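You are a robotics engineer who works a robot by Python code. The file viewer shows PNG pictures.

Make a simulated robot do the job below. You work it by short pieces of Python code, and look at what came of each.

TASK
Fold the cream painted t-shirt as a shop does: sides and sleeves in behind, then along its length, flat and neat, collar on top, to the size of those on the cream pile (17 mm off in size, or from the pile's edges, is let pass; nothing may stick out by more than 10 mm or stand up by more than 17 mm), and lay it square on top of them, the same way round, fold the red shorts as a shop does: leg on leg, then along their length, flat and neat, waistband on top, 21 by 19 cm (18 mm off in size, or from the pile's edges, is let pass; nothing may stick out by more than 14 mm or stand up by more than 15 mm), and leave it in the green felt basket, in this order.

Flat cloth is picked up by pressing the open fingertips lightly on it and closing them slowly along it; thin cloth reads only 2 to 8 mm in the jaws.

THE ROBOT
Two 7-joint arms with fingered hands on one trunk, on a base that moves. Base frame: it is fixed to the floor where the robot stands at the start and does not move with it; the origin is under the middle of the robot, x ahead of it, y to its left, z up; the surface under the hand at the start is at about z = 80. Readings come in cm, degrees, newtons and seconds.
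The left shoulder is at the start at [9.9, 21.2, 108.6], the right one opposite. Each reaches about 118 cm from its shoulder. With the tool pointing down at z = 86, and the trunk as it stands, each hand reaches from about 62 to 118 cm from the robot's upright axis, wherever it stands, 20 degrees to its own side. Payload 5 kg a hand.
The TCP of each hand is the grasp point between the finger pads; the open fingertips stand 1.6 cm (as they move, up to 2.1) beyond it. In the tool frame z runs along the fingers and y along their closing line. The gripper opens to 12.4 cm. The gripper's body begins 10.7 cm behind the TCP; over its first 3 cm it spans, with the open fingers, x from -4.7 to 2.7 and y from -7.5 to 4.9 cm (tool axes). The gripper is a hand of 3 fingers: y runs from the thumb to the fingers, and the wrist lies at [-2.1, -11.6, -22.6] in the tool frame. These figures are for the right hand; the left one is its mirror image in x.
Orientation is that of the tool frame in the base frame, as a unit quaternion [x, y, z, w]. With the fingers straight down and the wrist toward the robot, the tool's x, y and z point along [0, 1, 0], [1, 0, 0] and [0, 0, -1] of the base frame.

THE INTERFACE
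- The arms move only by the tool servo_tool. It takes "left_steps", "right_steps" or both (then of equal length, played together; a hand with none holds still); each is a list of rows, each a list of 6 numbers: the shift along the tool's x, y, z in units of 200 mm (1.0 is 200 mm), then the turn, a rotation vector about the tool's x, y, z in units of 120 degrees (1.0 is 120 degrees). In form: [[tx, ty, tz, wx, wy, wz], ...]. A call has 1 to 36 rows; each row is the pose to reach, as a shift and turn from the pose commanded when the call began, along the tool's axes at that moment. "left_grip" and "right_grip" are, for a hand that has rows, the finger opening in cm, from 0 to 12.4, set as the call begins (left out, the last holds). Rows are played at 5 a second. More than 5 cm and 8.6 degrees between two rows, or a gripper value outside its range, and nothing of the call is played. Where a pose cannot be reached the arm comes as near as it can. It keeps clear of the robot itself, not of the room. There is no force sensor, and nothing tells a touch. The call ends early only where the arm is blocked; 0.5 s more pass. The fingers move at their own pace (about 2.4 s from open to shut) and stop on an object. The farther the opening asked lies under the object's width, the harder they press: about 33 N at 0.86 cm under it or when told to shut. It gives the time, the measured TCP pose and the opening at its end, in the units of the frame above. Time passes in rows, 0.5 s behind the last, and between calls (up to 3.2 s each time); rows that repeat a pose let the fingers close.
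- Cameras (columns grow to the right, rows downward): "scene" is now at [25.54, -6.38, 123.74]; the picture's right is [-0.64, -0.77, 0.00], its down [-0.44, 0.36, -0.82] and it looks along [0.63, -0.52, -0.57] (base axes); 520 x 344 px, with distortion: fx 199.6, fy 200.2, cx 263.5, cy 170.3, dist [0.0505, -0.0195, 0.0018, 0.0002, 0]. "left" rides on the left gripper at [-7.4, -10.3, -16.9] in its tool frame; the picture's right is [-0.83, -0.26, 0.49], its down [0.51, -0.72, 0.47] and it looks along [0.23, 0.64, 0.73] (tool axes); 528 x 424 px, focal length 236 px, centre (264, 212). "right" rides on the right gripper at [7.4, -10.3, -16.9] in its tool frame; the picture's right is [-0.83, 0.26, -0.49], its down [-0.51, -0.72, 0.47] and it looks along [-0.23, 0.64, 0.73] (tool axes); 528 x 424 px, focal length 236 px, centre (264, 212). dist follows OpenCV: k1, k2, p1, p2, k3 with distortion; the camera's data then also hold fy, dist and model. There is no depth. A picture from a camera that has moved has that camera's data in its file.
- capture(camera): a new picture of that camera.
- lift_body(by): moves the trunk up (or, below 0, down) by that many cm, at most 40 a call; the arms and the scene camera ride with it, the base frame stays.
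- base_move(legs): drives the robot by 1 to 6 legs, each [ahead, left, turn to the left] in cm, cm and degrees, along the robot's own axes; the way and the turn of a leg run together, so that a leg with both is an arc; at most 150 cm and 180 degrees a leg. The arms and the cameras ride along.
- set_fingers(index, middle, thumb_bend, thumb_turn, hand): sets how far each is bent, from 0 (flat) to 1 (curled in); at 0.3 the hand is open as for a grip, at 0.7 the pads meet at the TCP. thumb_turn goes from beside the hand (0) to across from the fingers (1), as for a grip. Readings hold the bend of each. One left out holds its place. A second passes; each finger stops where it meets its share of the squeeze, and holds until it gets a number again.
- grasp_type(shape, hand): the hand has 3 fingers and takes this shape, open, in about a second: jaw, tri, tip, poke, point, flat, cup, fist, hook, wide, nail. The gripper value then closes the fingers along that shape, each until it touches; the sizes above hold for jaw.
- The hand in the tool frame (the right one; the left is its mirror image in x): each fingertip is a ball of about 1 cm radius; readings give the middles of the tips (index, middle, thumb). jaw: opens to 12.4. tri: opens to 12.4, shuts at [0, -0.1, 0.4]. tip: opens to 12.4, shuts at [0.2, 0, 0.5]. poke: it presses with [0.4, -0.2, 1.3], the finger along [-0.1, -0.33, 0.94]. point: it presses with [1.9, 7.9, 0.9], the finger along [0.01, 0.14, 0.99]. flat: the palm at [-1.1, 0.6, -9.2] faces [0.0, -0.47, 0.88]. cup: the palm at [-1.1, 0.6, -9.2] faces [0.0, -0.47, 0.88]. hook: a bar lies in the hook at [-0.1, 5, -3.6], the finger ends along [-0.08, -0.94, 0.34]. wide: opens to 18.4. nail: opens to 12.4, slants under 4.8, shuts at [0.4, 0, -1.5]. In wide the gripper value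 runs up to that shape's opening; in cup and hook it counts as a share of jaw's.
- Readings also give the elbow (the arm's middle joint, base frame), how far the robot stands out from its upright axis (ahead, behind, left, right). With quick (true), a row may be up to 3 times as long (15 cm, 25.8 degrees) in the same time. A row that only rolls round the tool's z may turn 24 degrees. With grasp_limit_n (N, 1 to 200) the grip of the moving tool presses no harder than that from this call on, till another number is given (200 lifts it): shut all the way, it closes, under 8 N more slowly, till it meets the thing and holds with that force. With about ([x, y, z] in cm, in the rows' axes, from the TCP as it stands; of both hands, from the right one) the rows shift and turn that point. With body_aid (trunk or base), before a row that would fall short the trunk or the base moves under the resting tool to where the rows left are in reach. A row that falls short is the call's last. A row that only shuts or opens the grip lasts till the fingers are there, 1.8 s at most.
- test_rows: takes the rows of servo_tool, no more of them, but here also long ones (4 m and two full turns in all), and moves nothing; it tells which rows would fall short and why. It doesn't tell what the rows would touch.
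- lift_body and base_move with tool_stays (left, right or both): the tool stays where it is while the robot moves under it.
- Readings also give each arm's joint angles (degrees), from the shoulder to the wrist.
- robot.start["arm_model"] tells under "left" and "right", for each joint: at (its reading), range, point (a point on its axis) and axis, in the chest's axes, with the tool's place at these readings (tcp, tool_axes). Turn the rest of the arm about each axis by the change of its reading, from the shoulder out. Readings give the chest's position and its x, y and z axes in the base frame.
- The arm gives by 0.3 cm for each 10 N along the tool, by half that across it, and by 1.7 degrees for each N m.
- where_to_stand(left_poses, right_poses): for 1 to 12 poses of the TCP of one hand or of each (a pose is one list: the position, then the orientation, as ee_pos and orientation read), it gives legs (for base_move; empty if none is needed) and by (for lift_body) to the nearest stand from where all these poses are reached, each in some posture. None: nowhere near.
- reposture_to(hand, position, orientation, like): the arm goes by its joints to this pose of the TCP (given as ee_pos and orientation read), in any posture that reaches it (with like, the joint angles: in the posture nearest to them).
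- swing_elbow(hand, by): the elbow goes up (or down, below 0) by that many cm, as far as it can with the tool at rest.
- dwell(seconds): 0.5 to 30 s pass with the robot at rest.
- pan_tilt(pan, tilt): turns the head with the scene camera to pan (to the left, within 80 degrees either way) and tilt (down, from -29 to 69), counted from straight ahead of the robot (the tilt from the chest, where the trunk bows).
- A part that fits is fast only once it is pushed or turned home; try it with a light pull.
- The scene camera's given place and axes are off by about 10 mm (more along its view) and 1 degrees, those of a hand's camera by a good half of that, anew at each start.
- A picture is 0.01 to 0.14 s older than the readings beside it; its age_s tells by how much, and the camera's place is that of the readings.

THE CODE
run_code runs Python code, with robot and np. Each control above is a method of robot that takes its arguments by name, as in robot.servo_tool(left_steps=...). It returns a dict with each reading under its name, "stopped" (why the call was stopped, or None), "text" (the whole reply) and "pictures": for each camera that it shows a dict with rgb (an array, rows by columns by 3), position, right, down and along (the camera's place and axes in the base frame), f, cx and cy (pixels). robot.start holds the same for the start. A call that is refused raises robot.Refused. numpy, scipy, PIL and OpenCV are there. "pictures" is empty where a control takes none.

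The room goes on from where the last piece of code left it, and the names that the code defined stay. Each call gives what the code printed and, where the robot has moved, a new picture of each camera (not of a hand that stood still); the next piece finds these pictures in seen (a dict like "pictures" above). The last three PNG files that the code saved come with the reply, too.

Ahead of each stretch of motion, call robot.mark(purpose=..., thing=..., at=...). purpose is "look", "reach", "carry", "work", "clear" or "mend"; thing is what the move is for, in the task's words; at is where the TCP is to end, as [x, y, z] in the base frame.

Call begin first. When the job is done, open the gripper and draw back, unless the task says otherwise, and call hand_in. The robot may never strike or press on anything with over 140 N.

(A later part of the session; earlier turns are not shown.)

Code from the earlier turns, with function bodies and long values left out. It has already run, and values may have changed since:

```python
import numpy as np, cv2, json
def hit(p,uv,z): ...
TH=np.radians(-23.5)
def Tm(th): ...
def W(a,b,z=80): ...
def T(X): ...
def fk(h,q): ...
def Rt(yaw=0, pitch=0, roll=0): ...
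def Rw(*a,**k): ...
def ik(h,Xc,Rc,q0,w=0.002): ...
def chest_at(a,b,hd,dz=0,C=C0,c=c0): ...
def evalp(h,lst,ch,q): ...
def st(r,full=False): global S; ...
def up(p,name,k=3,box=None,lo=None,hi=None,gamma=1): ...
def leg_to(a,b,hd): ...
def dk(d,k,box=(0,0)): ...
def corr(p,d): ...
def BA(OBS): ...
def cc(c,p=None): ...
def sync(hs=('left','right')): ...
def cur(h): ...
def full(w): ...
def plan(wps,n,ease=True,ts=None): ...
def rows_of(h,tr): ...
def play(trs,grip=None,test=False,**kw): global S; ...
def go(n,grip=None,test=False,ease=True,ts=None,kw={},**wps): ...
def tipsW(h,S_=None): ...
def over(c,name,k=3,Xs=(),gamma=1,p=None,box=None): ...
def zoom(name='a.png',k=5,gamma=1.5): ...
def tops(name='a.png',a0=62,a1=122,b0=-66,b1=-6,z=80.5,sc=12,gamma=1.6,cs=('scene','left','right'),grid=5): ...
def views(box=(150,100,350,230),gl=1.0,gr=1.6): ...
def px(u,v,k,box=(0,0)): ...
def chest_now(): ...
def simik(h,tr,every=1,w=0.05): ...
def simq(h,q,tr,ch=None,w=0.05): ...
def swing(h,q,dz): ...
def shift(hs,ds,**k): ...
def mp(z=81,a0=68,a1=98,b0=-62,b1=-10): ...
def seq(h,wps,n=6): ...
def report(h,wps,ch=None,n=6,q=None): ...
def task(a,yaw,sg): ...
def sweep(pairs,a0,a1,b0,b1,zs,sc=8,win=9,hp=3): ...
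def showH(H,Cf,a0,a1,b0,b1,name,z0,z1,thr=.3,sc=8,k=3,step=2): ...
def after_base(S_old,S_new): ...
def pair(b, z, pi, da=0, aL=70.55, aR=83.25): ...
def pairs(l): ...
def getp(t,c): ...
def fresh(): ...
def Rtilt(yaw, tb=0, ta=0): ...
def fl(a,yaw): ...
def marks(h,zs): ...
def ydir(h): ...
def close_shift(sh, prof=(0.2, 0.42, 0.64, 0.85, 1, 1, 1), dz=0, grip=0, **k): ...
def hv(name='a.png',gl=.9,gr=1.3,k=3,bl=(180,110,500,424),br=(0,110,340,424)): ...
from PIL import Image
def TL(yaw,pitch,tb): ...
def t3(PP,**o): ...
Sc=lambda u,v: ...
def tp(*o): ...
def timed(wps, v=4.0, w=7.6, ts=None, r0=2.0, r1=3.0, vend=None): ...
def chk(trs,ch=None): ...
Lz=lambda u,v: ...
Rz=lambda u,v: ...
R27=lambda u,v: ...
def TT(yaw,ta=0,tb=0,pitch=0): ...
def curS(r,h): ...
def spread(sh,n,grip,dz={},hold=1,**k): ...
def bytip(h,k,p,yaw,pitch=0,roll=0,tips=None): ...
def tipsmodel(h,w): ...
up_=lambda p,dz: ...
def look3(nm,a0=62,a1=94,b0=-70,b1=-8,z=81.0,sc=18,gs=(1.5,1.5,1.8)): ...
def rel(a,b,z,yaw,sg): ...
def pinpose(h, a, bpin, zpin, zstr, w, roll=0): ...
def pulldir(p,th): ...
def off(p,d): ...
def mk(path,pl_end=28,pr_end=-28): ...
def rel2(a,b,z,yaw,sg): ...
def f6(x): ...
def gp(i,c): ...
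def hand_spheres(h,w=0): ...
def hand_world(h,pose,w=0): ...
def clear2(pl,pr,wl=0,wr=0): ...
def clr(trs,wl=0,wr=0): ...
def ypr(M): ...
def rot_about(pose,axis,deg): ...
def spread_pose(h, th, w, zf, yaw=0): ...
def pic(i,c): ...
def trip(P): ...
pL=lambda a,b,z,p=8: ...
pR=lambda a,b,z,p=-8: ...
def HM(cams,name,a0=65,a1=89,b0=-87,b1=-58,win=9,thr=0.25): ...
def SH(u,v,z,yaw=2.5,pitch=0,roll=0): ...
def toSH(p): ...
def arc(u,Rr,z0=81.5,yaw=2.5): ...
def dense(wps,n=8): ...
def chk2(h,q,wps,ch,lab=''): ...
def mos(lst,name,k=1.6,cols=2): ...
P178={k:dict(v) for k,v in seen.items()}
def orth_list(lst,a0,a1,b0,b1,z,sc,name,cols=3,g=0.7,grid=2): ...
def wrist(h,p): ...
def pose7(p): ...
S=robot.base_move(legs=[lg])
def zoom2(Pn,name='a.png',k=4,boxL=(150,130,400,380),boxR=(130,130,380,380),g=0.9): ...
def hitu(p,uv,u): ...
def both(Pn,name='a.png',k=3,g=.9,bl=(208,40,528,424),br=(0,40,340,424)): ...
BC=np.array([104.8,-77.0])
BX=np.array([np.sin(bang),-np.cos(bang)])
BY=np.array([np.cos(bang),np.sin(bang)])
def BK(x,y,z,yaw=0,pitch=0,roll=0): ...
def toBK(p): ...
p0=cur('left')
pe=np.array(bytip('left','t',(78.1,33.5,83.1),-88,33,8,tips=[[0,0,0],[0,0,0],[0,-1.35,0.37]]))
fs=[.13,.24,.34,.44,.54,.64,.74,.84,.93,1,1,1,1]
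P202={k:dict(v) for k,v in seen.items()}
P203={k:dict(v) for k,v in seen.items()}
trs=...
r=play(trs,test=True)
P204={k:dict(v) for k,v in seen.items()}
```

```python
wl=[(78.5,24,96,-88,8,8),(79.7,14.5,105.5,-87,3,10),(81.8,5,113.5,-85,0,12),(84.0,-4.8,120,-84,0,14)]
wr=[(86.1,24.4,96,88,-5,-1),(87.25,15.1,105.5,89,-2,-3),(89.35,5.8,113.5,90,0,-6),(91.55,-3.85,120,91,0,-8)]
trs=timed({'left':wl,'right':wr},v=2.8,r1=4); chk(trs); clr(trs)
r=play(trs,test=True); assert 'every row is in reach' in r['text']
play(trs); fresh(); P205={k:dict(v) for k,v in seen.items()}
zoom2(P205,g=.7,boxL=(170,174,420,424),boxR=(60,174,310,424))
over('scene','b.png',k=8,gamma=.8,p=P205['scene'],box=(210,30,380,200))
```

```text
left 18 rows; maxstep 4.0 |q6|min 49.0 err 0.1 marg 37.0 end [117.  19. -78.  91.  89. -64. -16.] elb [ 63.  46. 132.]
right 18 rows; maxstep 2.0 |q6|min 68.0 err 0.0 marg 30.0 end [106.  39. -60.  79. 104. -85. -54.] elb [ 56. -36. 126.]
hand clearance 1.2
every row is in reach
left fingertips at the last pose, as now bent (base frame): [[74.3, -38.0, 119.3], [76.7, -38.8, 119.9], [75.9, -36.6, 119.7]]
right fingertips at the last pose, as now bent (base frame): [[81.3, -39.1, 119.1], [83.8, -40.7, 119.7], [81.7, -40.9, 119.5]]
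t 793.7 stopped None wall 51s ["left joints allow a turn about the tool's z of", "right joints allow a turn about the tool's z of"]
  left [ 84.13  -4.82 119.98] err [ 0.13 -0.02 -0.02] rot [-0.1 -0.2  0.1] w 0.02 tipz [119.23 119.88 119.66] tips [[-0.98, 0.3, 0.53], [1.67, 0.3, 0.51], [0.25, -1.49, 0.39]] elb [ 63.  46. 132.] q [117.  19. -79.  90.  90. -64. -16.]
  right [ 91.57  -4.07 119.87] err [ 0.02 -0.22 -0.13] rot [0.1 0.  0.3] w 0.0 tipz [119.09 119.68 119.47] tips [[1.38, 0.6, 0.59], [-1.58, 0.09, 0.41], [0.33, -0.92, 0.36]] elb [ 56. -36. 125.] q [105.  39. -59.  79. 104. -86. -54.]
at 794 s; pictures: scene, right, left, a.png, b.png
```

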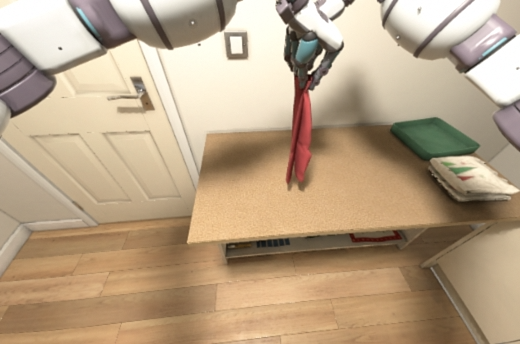

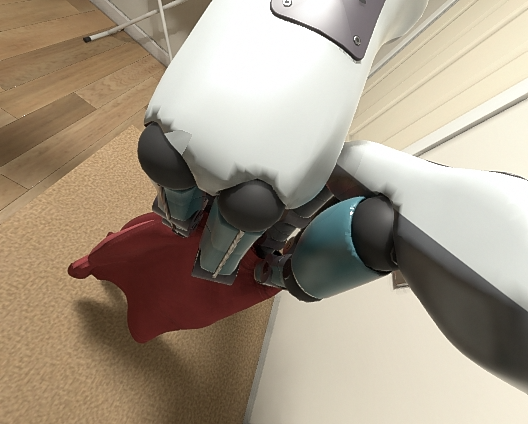

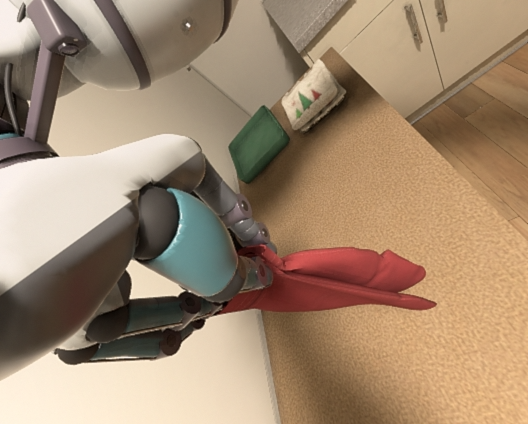

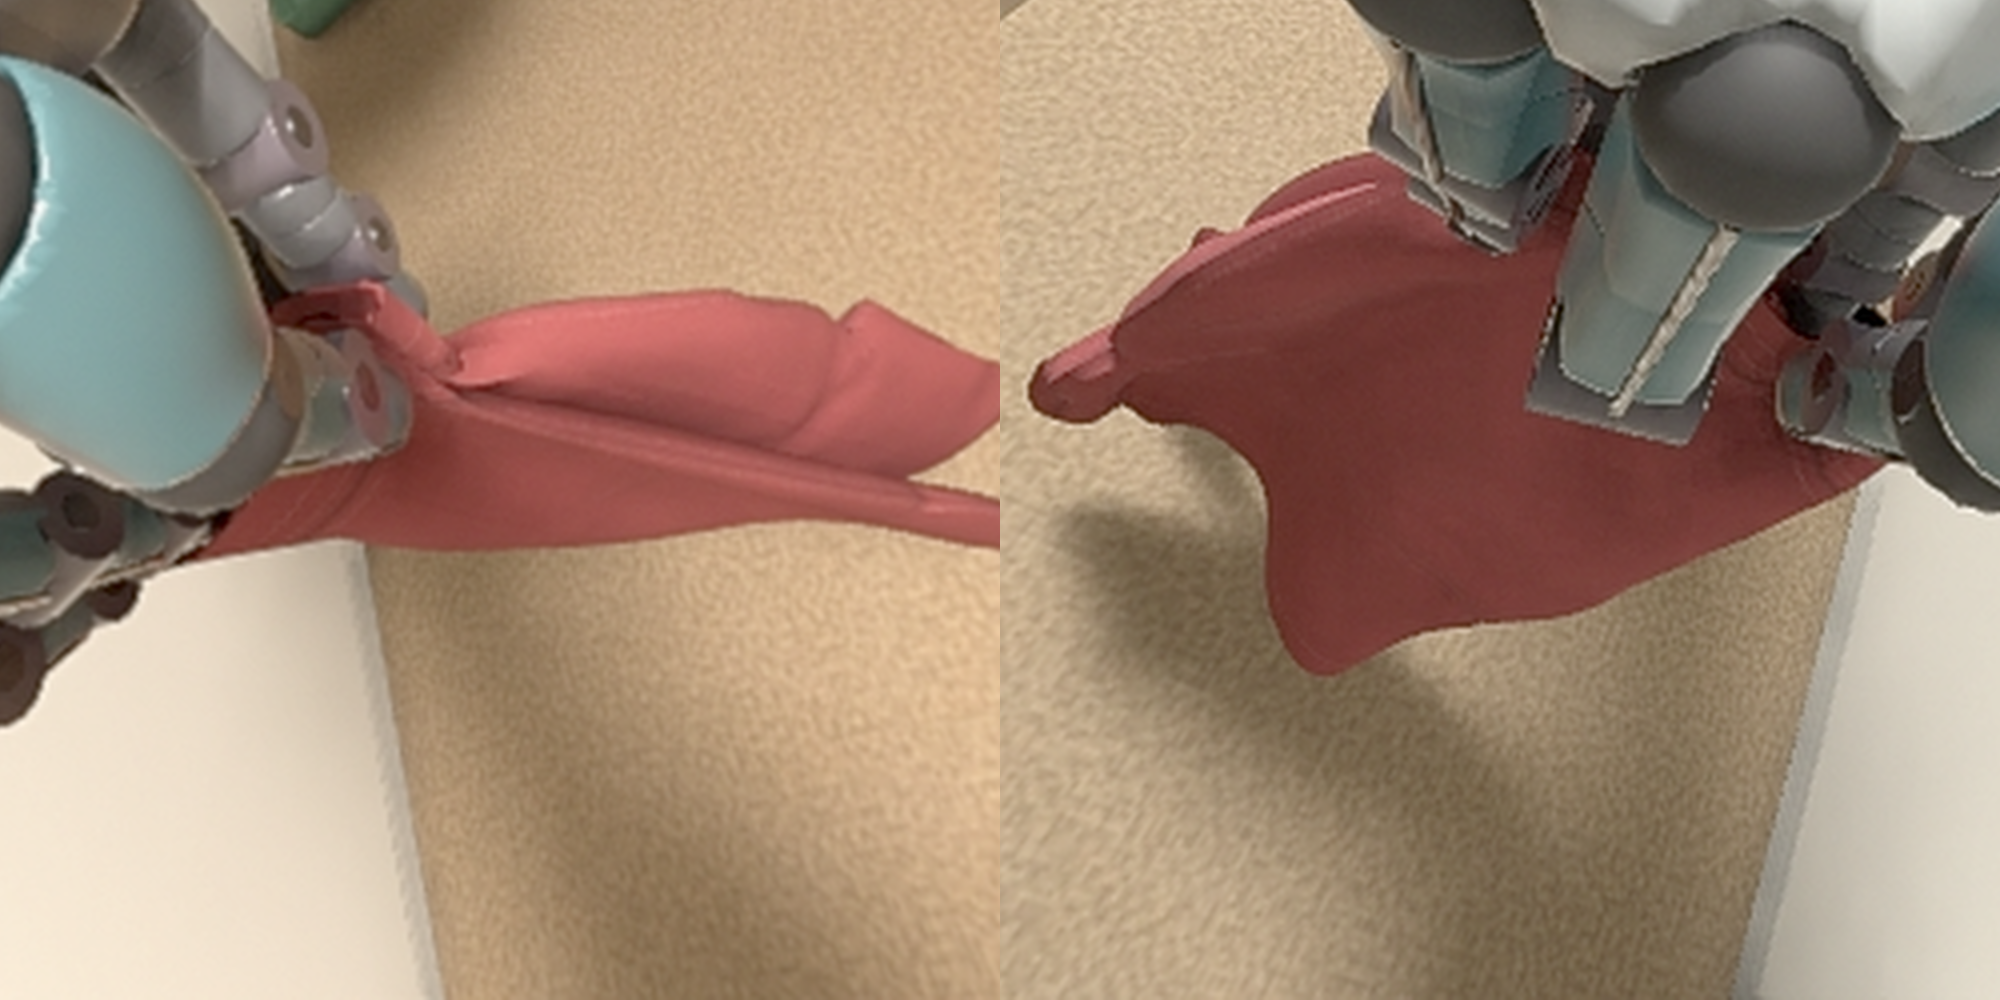

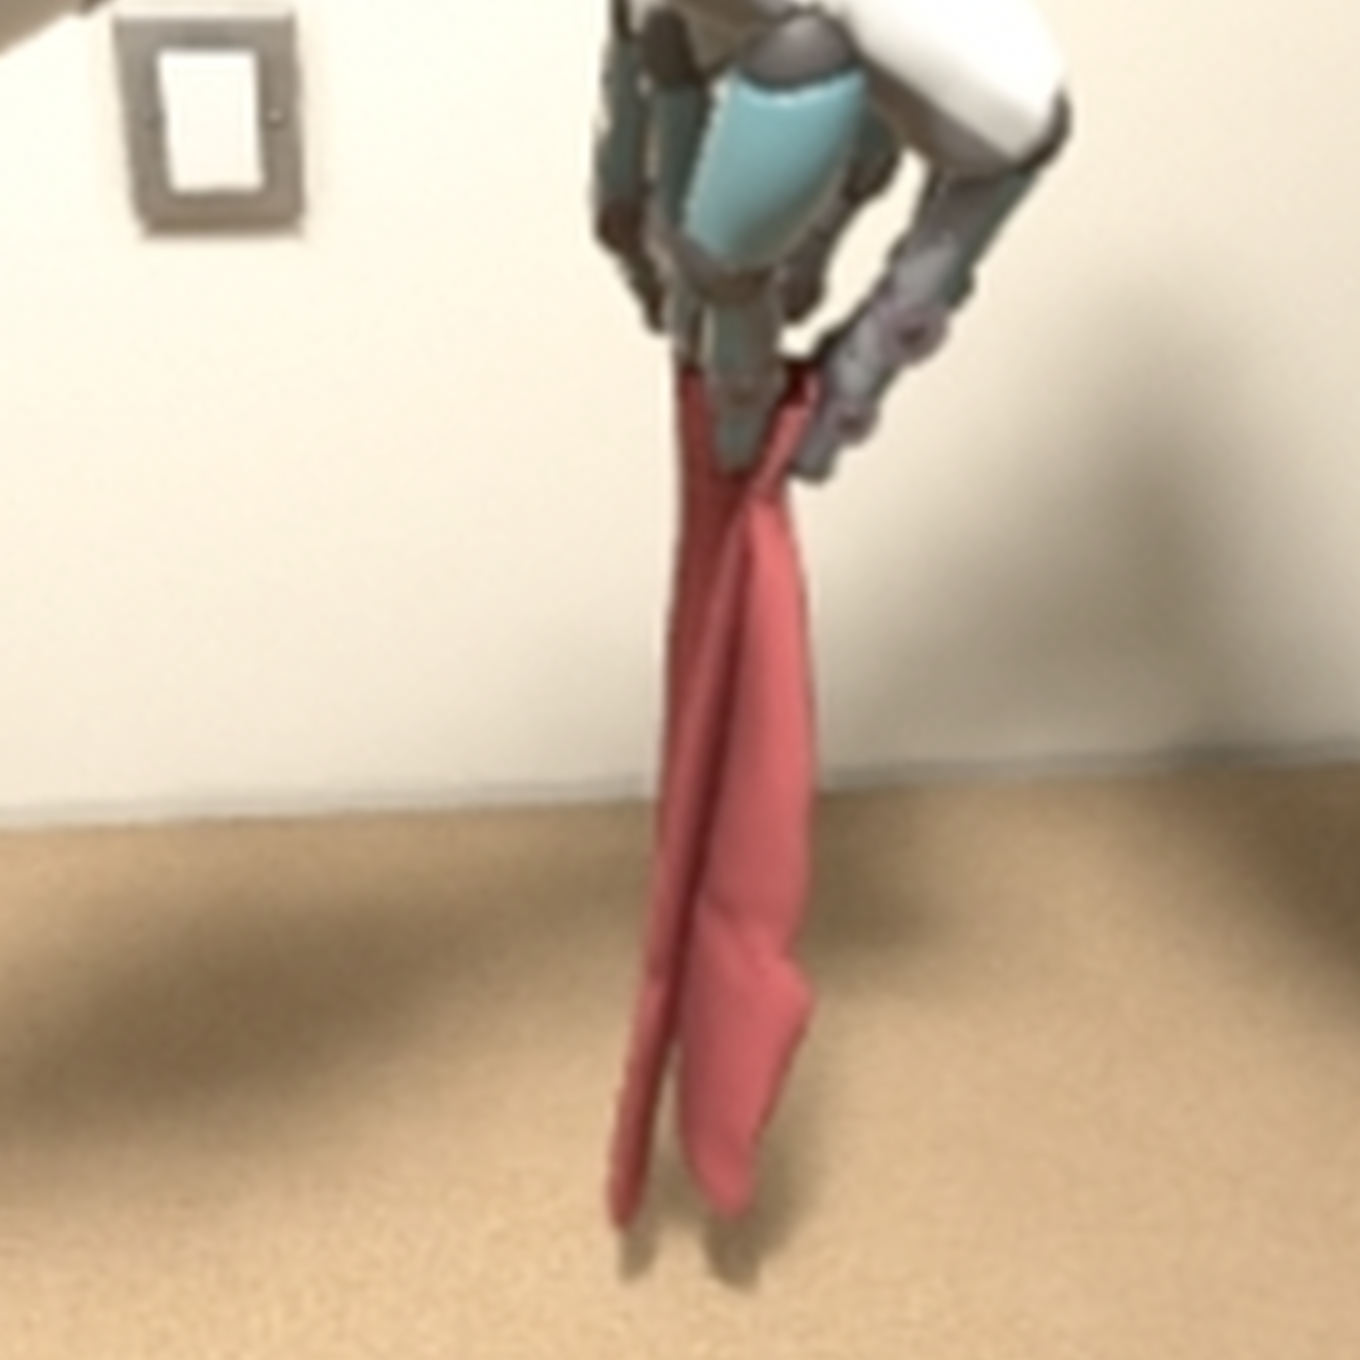

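```python
bx=(210,30)
print('upper outer',tp((P205,'left',(425,273)),(P205,'scene',px(732,1215,8,bx))), tp((P205,'left',(425,273)),(P205,'right',(69,270))))
print('lower outer',tp((P205,'left',(436,305)),(P205,'scene',px(622,1228,8,bx))), tp((P205,'left',(436,305)),(P205,'right',(110,233))))
pr=cc('right',P205['right']); print(T(pr['position']).round(1))
for z in (87,88,89,90): print(z,[T(hit(pr,uv,z)).round(1)[:2].tolist() for uv in ((141,343),(127,318),(127,293),(110,281),(92,277),(69,270))])
def hitb(p,uv,b):
    A=T(hit(p,uv,80.0)); B=T(hit(p,uv,90.0)); t=(b-A[1])/(B[1]-A[1]); return (A+t*(B-A)).round(1)
print([hitb(pr,uv,-4.6).tolist() for uv in ((141,343),(175,330),(207,326),(250,306),(280,291))])
over('right','a.png',k=7,gamma=.5,p=P205['right'],box=(55,195,300,355))
```

```text
upper outer ([76.18, -5.44, 89.37], [[-0.8, -1.8], [-0.8, 0.1]]) ([76.08, -5.56, 88.17], [[1.1, -1.5], [2.4, 0.0]])
lower outer ([77.54, -1.01, 87.35], [[-0.8, -1.9], [-0.7, -0.0]]) ([77.02, 0.16, 94.12], [[-1.5, 1.7], [-2.3, -0.2]])
[ 81.6 -14.6 136. ]
87 [[91.6, -10.5], [87.4, -8.1], [85.1, -4.7], [81.7, -4.3], [79.0, -4.9], [75.7, -5.5]]
88 [[91.4, -10.6], [87.3, -8.3], [85.1, -5.0], [81.7, -4.5], [79.1, -5.1], [75.8, -5.7]]
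89 [[91.2, -10.7], [87.2, -8.4], [85.0, -5.2], [81.7, -4.7], [79.1, -5.3], [75.9, -5.9]]
90 [[91.0, -10.8], [87.1, -8.5], [84.9, -5.4], [81.7, -4.9], [79.2, -5.5], [76.0, -6.0]]
[[106.2, -4.6, 15.8], [99.7, -4.6, 74.0], [99.9, -4.6, 91.0], [96.6, -4.6, 109.8], [95.1, -4.6, 117.2]]
at 794 s; pictures: a.png
```

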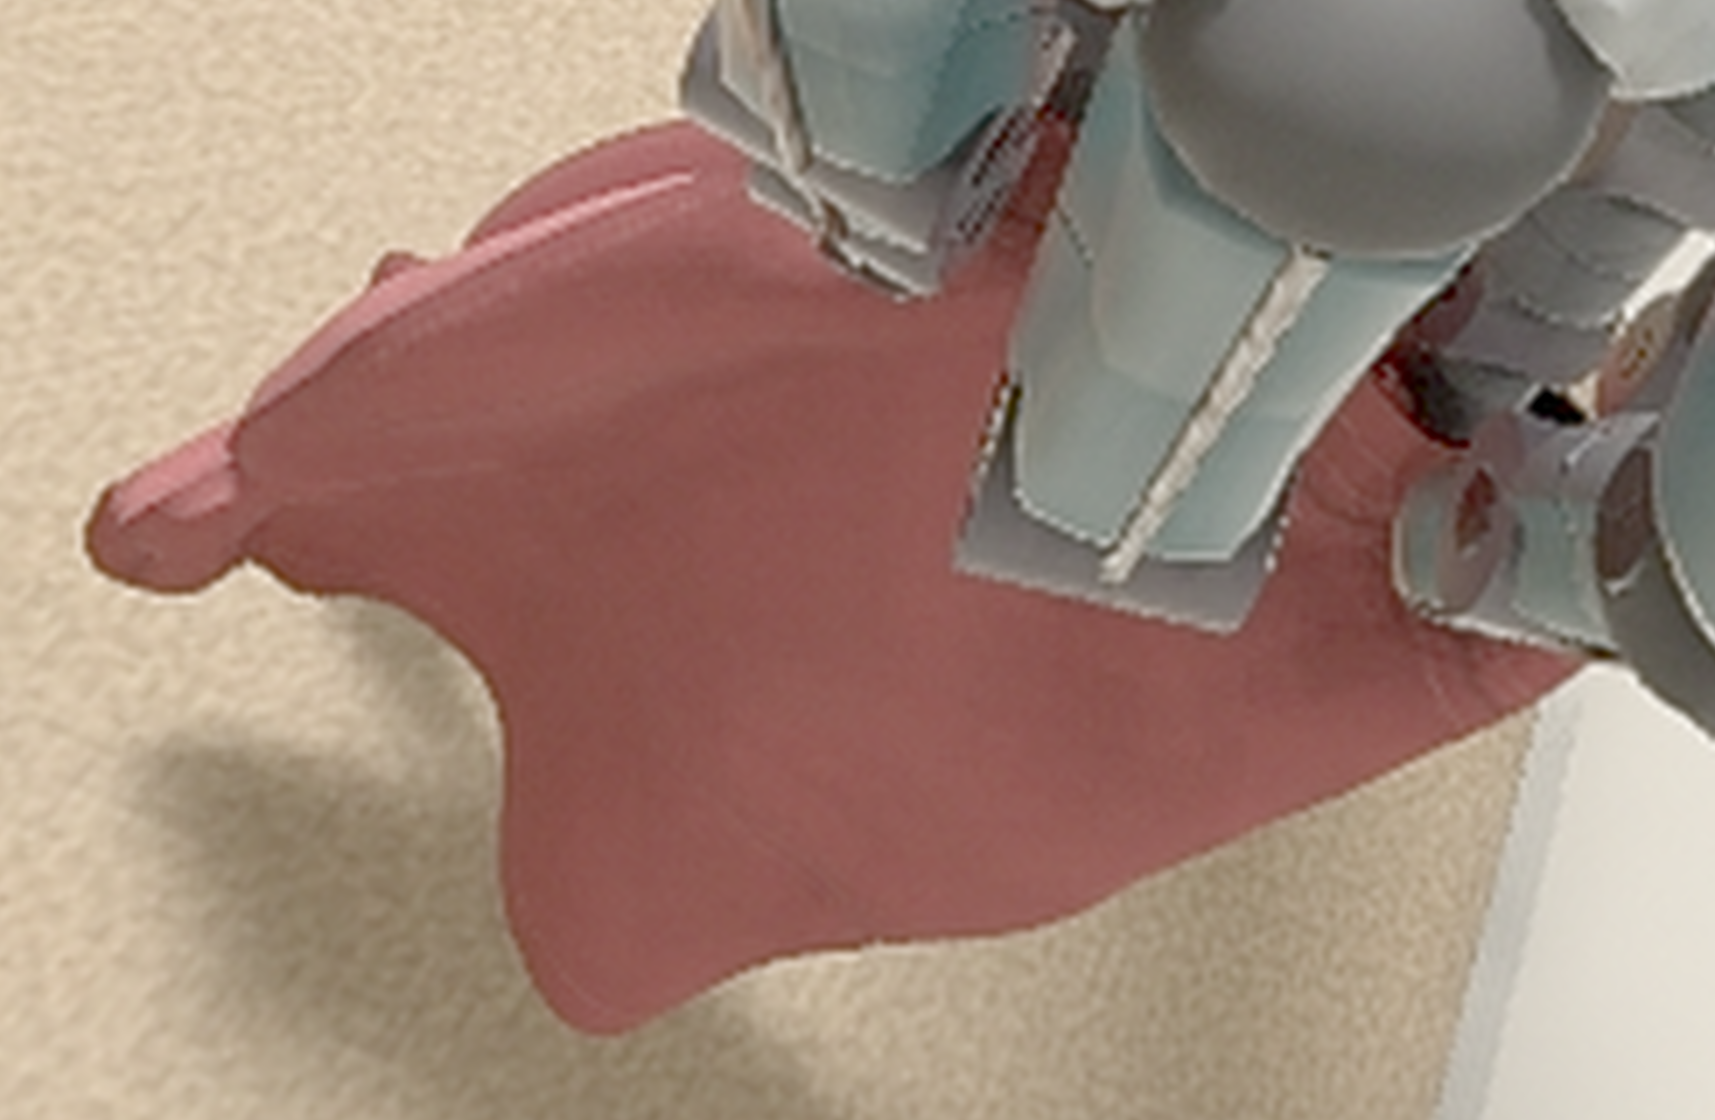

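```python
lg=leg_to(28.2,-37.0,0); print(lg)
So=S; S=robot.base_move(legs=[lg]); print(S['stopped']); after_base(So,S); print(cur('left').round(1),cur('right').round(1),toBK(cur('left')),toBK(cur('right')),S['left_fingertips'],S['right_fingertips'])
fresh(); P206={k:dict(v) for k,v in seen.items()}
both(P206,g=.7,bl=(208,40,528,424),br=(0,40,340,424))
```

```text
[17.61291220965885, -49.53787326179424, 0.1999999999999993]
None
base [ 27.7 -35.5   0. ] -0.4
[ 1.011e+02 -5.380e+01  1.199e+02 -8.440e+01 -1.000e-01  1.370e+01] [108.5 -53.1 119.9  90.6  -0.   -8. ] [-10.81  -0.82 119.9 ] [-10.65   6.6  119.89] [[-0.98, 0.3, 0.53], [1.67, 0.3, 0.51], [0.25, -1.49, 0.39]] [[1.38, 0.6, 0.59], [-1.58, 0.09, 0.41], [0.33, -0.92, 0.36]]
at 800 s; pictures: scene, right, left, a.png
```

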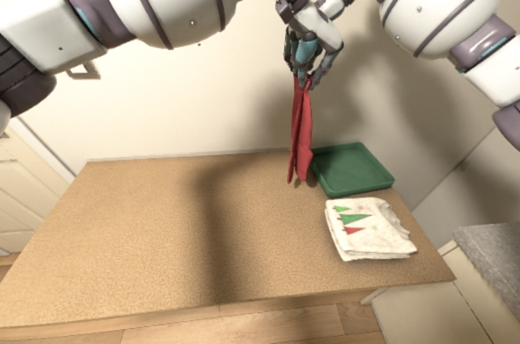

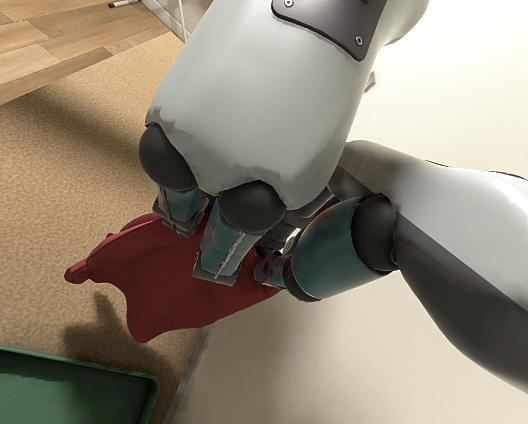

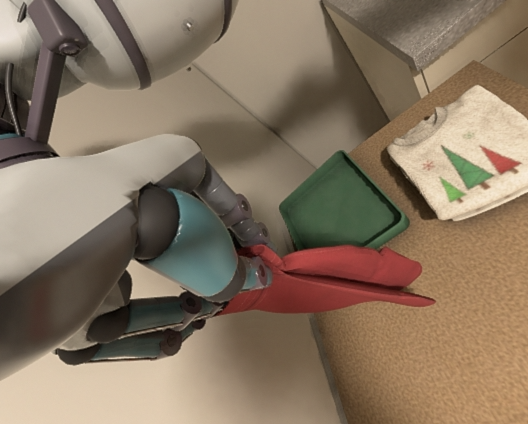

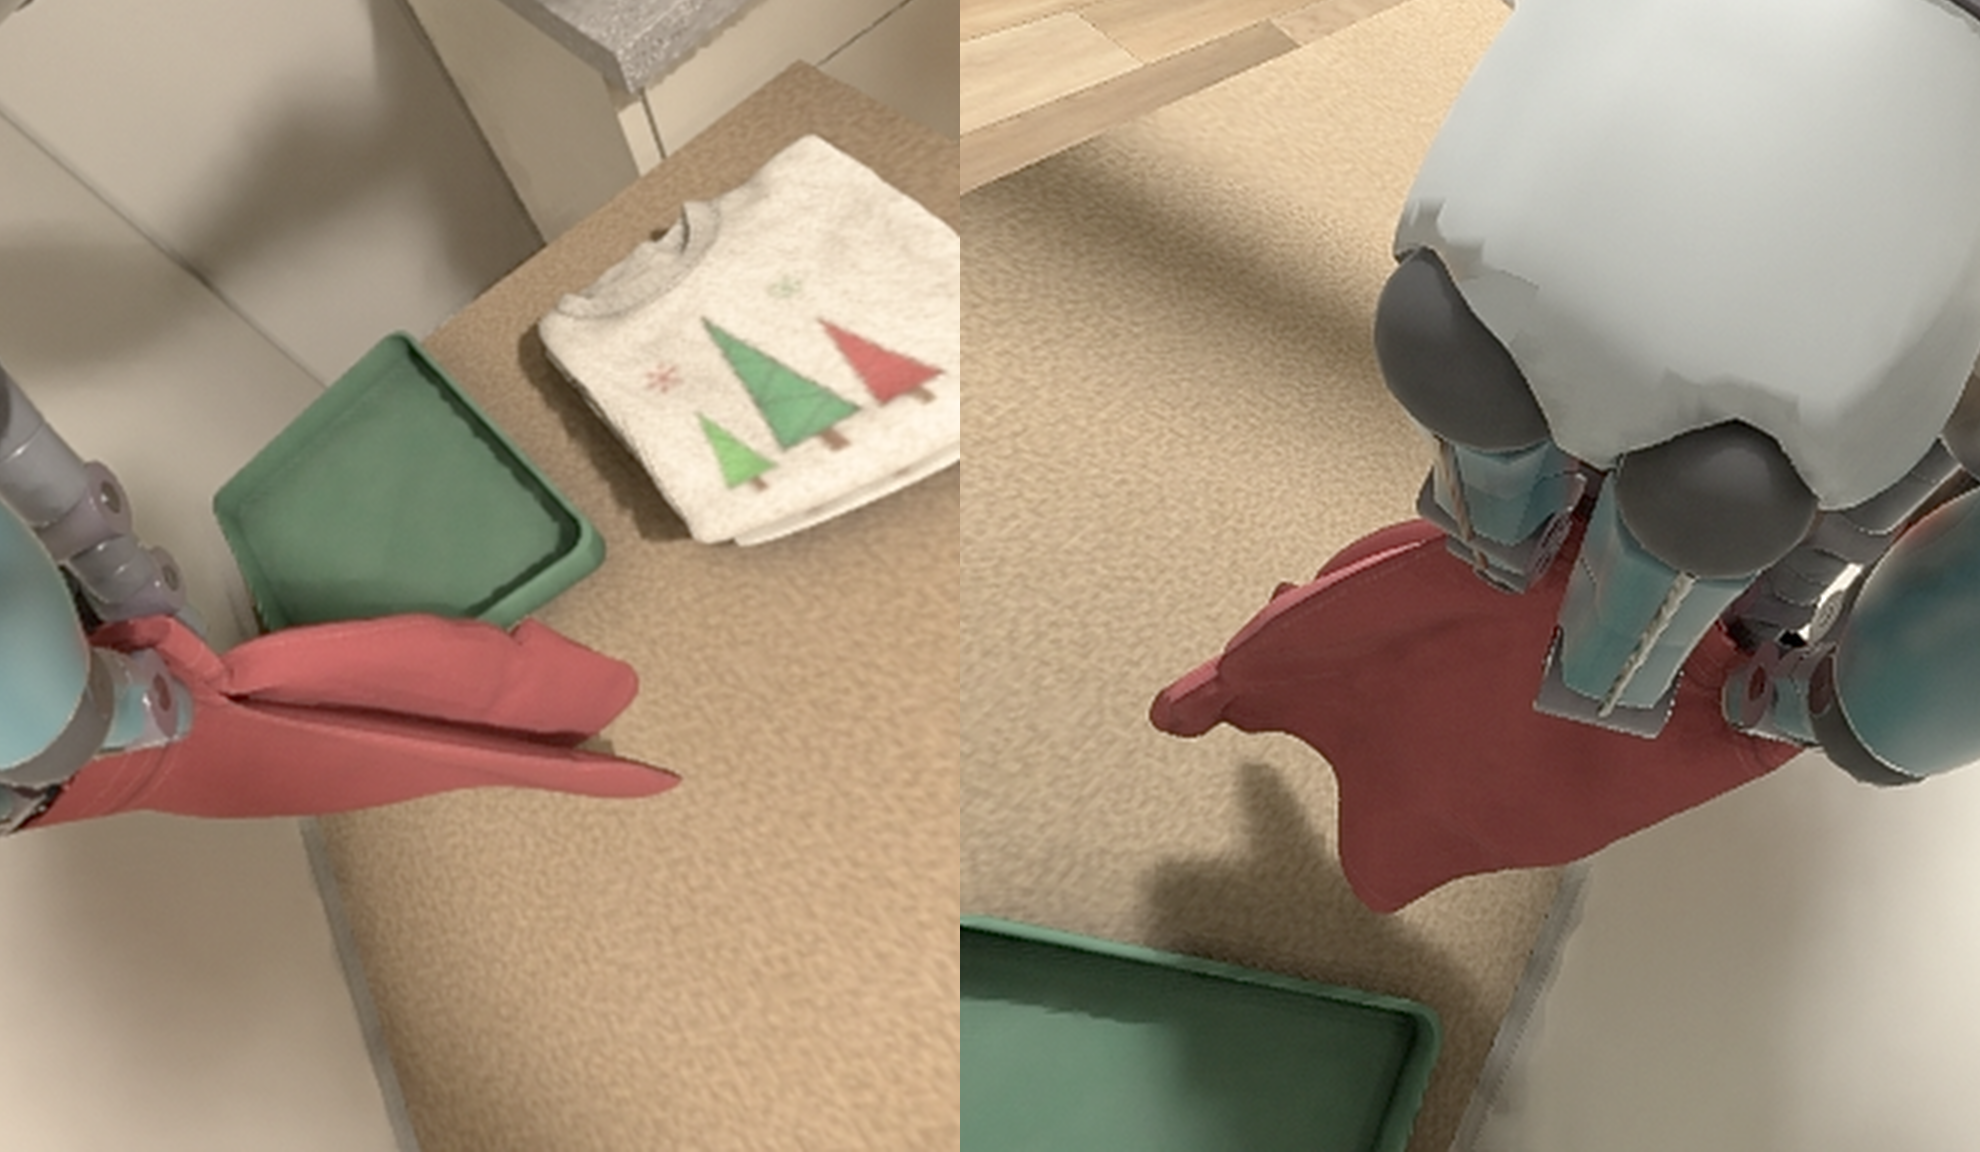

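```python
def orthoBK(p,z,sc=20,x0=-6,x1=32,y0=-16,y1=16,g=.7,grid=2):
    xs=np.arange(x0,x1,1/sc); ys=np.arange(y1,y0,-1/sc); X,Y=np.meshgrid(xs,ys)
    A=BC[0]+(X-12.65)*BX[0]+Y*BY[0]; B=BC[1]+(X-12.65)*BX[1]+Y*BY[1]
    Pw=np.stack([A,B,np.full_like(A,z)],-1).reshape(-1,3)@Tm(TH).T
    d=Pw-np.array(p['position']); xc=d@np.array(p['right']); yc=d@np.array(p['down']); zc=d@np.array(p['along'])
    x=xc/zc; y=yc/zc
    if p.get('dist') is not None:
        k1,k2,p1,p2,k3=p['dist']; r2=x*x+y*y; f=1+k1*r2+k2*r2*r2+k3*r2**3
        x,y=x*f+2*p1*x*y+p2*(r2+2*x*x),y*f+p1*(r2+2*y*y)+2*p2*x*y
    u=(p['f']*x+p['cx']); v=(p.get('fy',p['f'])*y+p['cy']); u[zc<=0]=-99
    im=cv2.remap(p['rgb'],u.reshape(X.shape).astype(np.float32),v.reshape(X.shape).astype(np.float32),cv2.INTER_CUBIC)
    im=(255*(im/255.)**g).astype(np.uint8); ov=im.copy()
    if grid:
        for gx in range(int(np.ceil(x0/grid))*grid,x1,grid): c=int((gx-x0)*sc); cv2.line(ov,(c,0),(c,im.shape[0]),(0,0,255),1)
        for gy in range(int(np.ceil(y0/grid))*grid,y1,grid): c=int((y1-gy)*sc); cv2.line(ov,(0,c),(im.shape[1],c),(0,0,255),1)
        im=cv2.addWeighted(im,.8,ov,.2,0)
        for gx in range(int(np.ceil(x0/grid))*grid,x1,grid): cv2.putText(im,str(gx),(int((gx-x0)*sc)+1,11),0,.38,(255,255,0),1)
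        for gy in range(int(np.ceil(y0/grid))*grid,y1,grid): cv2.putText(im,str(gy),(1,int((y1-gy)*sc)-2),0,.38,(255,255,0),1)
    return im
def BKview(lst,name='a.png',cols=3,**k):
    ims=[orthoBK(cc(c,Pn[c]),z,**k) for Pn,c,z in lst]
    while len(ims)%cols: ims.append(ims[0]*0)
    Image.fromarray(np.vstack([np.hstack(ims[i:i+cols]) for i in range(0,len(ims),cols)])).save(name)
print(np.abs(W(100,-70,84)-Tm(TH)@np.array([100,-70,84])).max())
BKview([(P206,'left',84.7),(P206,'right',84.7),(P206,'scene',84.7),(P206,'left',80.5),(P206,'right',80.5),(P178,'right',80.5)],sc=17)
```

```text
0.0
at 800 s; pictures: a.png
```

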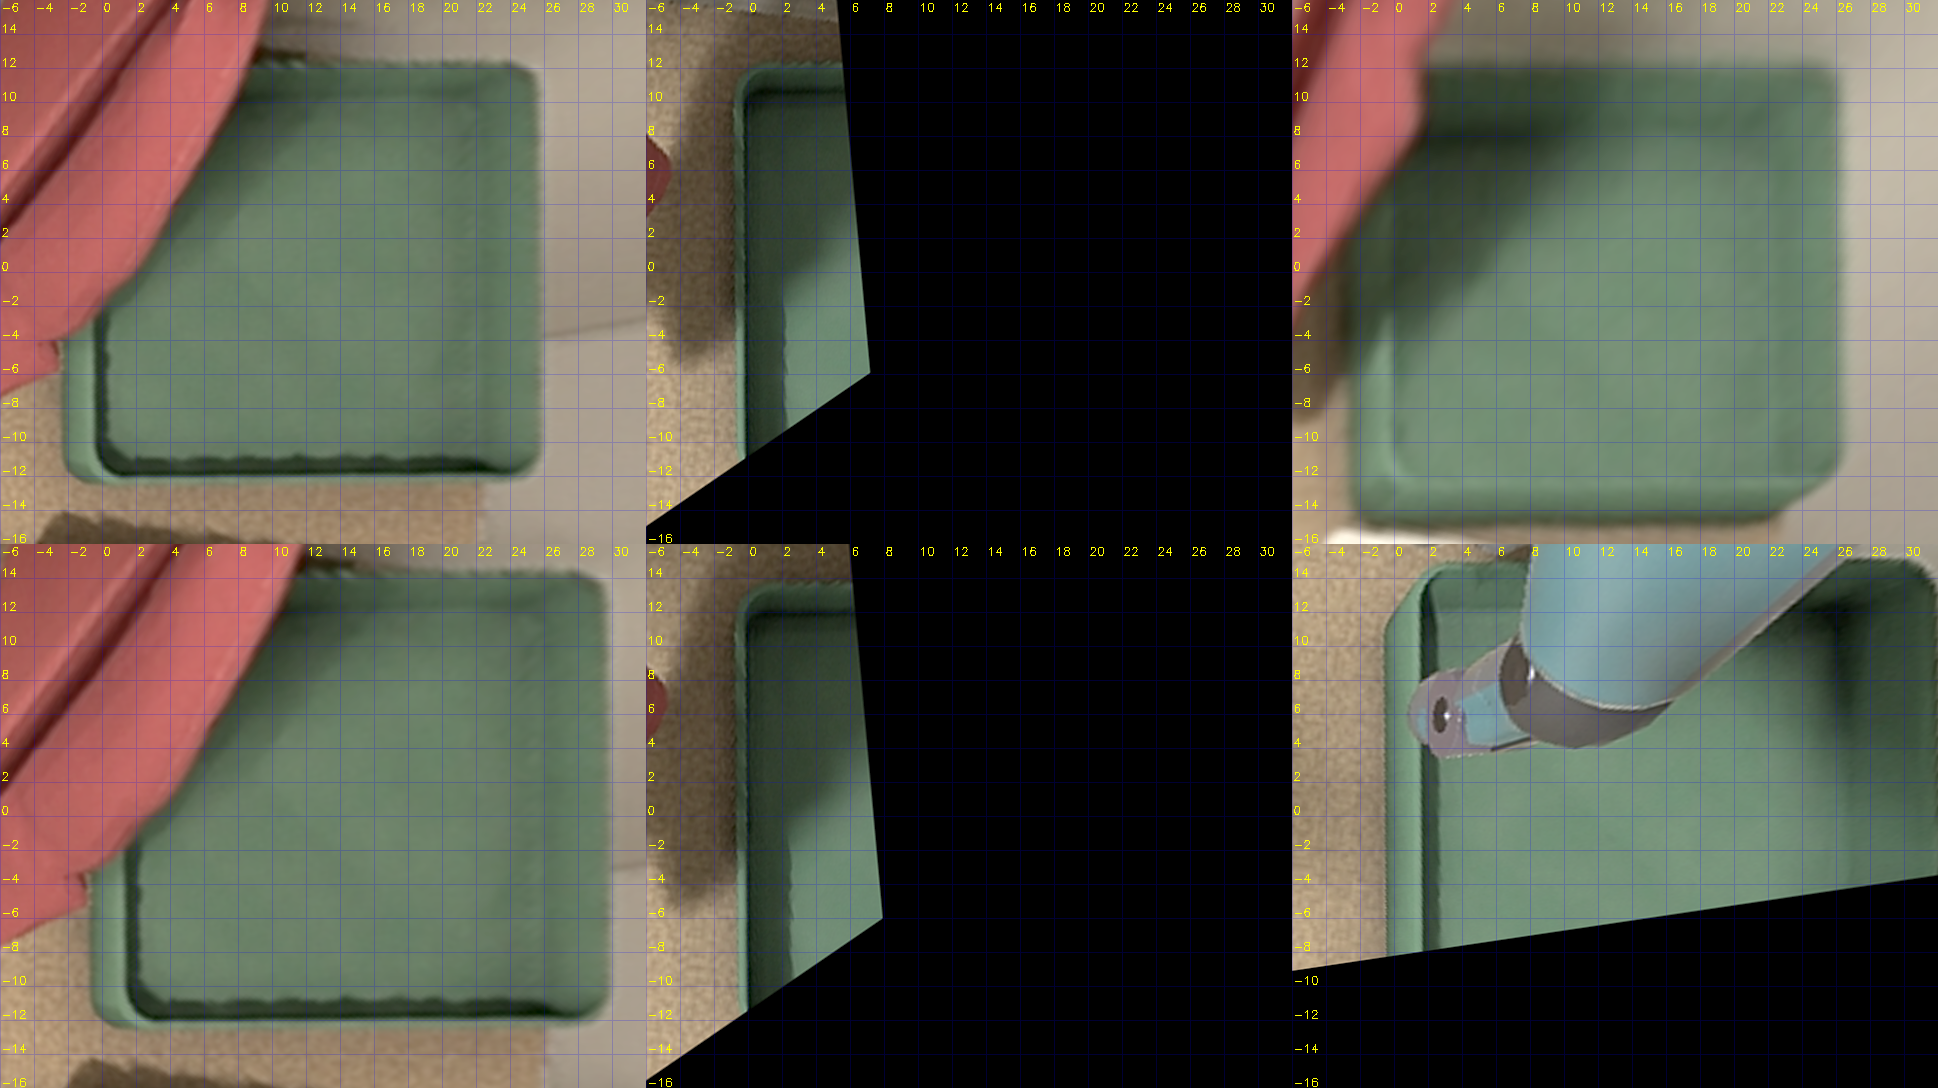

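```python
C0,c0=chest_now(); b0=T(list(S['robot x, y, heading'][:2])+[0])
YL,YR=-0.6,6.85
def LR(x,z,pl=0,dz=0.3,yl=None,rl=11,rr=-5,dy=0):
    return BK(x,YL+dy,z+dz,-84,pl,rl),BK(x,YR+dy,z,90,-pl,rr)
path=[(-6,114.3,-3),(0,112,-6),(7,108.5,-10),(16,104,-14),(24,101,-16),(31,100.2,-16),(22,99.8,0),(14,93,14),(6,83.8,22)]
for ba,bb in ((31,-57),(33,-58)):
    ch=(C0,c0+np.array([ba-b0[0],bb-b0[1],0]))
    for i,h in enumerate(('left','right')):
        q=simq(h,S[h+'_joint angles'],[cur(h)]*6,ch)[-1][0]
        chk2(h,q,[cur(h)]+[LR(*p)[i] for p in path],ch,(ba,bb))
print([wrist('right',LR(*p)[1]).tolist() for p in path[4:7]])
print(min(clear2(np.array(LR(*p)[0]),np.array(LR(*p)[1])) for p in path))
```

```text
(31, -57) left maxstep 4.0 |q6|min 27.0 err 0.1 marg 9.0 end [ 82.  30. -80.  91.  89. -27. -42.] elb [ 75. -15. 107.] elbzmin 107.0
(31, -57) right maxstep 3.0 |q6|min 75.0 err 0.0 marg 27.0 end [ 89.  30. -75.  76.  78. -75. -50.] elb [  77. -100.  112.] elbzmin 112.0
(33, -58) left maxstep 4.0 |q6|min 25.0 err 0.1 marg 12.0 end [ 83.  33. -82.  95.  87. -25. -38.] elb [ 76. -14. 108.] elbzmin 108.0
(33, -58) right maxstep 3.0 |q6|min 74.0 err 0.0 marg 30.0 end [ 89.  31. -75.  80.  77. -75. -47.] elb [  78. -101.  112.] elbzmin 112.0
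[[113.1, -104.8, 119.6], [114.0, -111.8, 118.8], [112.9, -97.0, 122.5]]
0.6314398769421095
at 800 s; pictures: none, as the robot has not moved
```

```python
lg=leg_to(32.5,-57.5,0); print(lg)
So=S; S=robot.base_move(legs=[lg],tool_stays='both'); print(S['stopped']); after_base(So,S); print(cur('left').round(1),cur('right').round(1),toBK(cur('left')),toBK(cur('right')),S['left_fingertips'],S['right_fingertips'],T(S['right_elbow']).round(0))
fresh(); P207={k:dict(v) for k,v in seen.items()}
```

```text
[4.853182014503101, -21.96182113673066, 0.3999999999999986]
None
base [ 32.4 -58.2   0. ] -0.2
[ 1.010e+02 -5.410e+01  1.199e+02 -8.440e+01  1.000e-01  1.390e+01] [108.3 -53.2 119.8  90.5  -0.2  -7.9] [-10.55  -0.95 119.94] [-10.54   6.4  119.84] [[-0.98, 0.3, 0.53], [1.67, 0.3, 0.51], [0.25, -1.49, 0.39]] [[1.38, 0.62, 0.61], [-1.58, 0.09, 0.41], [0.33, -0.92, 0.36]] [ 83. -97. 126.]
at 808 s; pictures: scene, right, left
```

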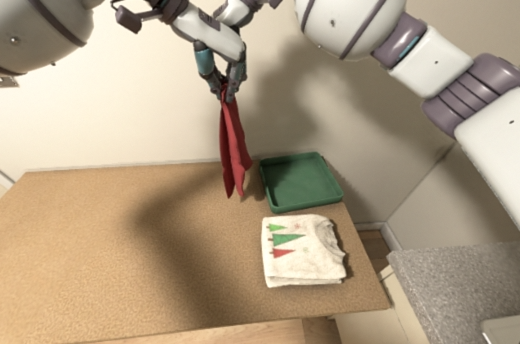

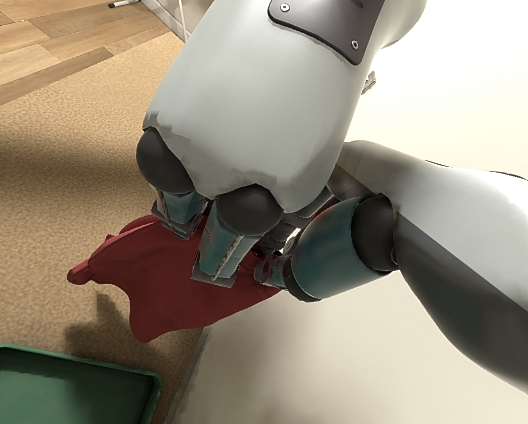

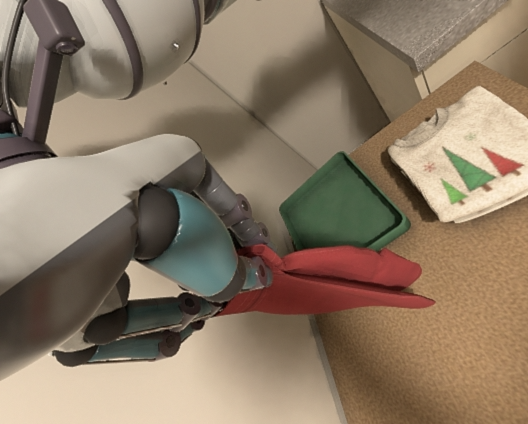

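```python
def LRtr(path,**k):
    ps=[LR(*p[:3],**(p[3] if len(p)>3 else {})) for p in path]
    return timed({'left':[p[0] for p in ps],'right':[p[1] for p in ps]},**k)
o=dict(rl=13,rr=-6)
trs=LRtr([(-8.6,115.6,-1,o),(-5.5,113.6,-3,o),(0,111.5,-6,o),(7,108.3,-10,o),(15,104.3,-14,o)],v=2.2); chk(trs); clr(trs)
r=play(trs,test=True); assert 'every row is in reach' in r['text']
play(trs); fresh(); P208={k:dict(v) for k,v in seen.items()}
both(P208,g=.7,bl=(208,40,528,424),br=(0,40,340,424))
over('scene','b.png',k=8,gamma=.8,p=P208['scene'],box=(210,90,370,240))
```

```text
left 17 rows; maxstep 3.0 |q6|min 65.0 err 0.0 marg 33.0 end [112.  10. -87.  85.  81. -67. -13.] elb [ 86. -32. 128.]
right 17 rows; maxstep 3.0 |q6|min 73.0 err 0.0 marg 37.0 end [ 87.  45. -53.  80. 112. -75. -66.] elb [  71. -111.  115.]
hand clearance 0.9
every row is in reach
left fingertips at the last pose, as now bent (base frame): [[63.2, -114.3, 103.9], [65.6, -115.2, 104.4], [64.8, -113.0, 104.7]]
right fingertips at the last pose, as now bent (base frame): [[70.4, -115.4, 103.9], [72.8, -117.1, 104.3], [70.7, -117.2, 103.8]]
t 813.8 stopped None wall 19s ["left joints allow a turn about the tool's z of", "right joints allow a turn about the tool's z of"]
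  left [104.56 -79.29 104.5 ] err [ 0.07  0.11 -0.1 ] rot [-0.2 -0.3 -0.1] w 0.02 tipz [103.72 104.3  104.54] tips [[-0.98, 0.3, 0.53], [1.67, 0.3, 0.51], [0.25, -1.49, 0.39]] elb [ 86. -32. 127.] q [111.  10. -87.  85.  81. -68. -14.]
  right [111.9  -78.3  104.44] err [0.02 0.2  0.14] rot [ 0.  -0.  -0.3] w 0.0 tipz [103.84 104.23 103.84] tips [[1.41, 0.62, 0.63], [-1.58, 0.09, 0.41], [0.33, -0.92, 0.36]] elb [  71. -111.  115.] q [ 87.  45. -53.  80. 112. -75. -66.]
at 814 s; pictures: scene, right, left, a.png, b.png
```

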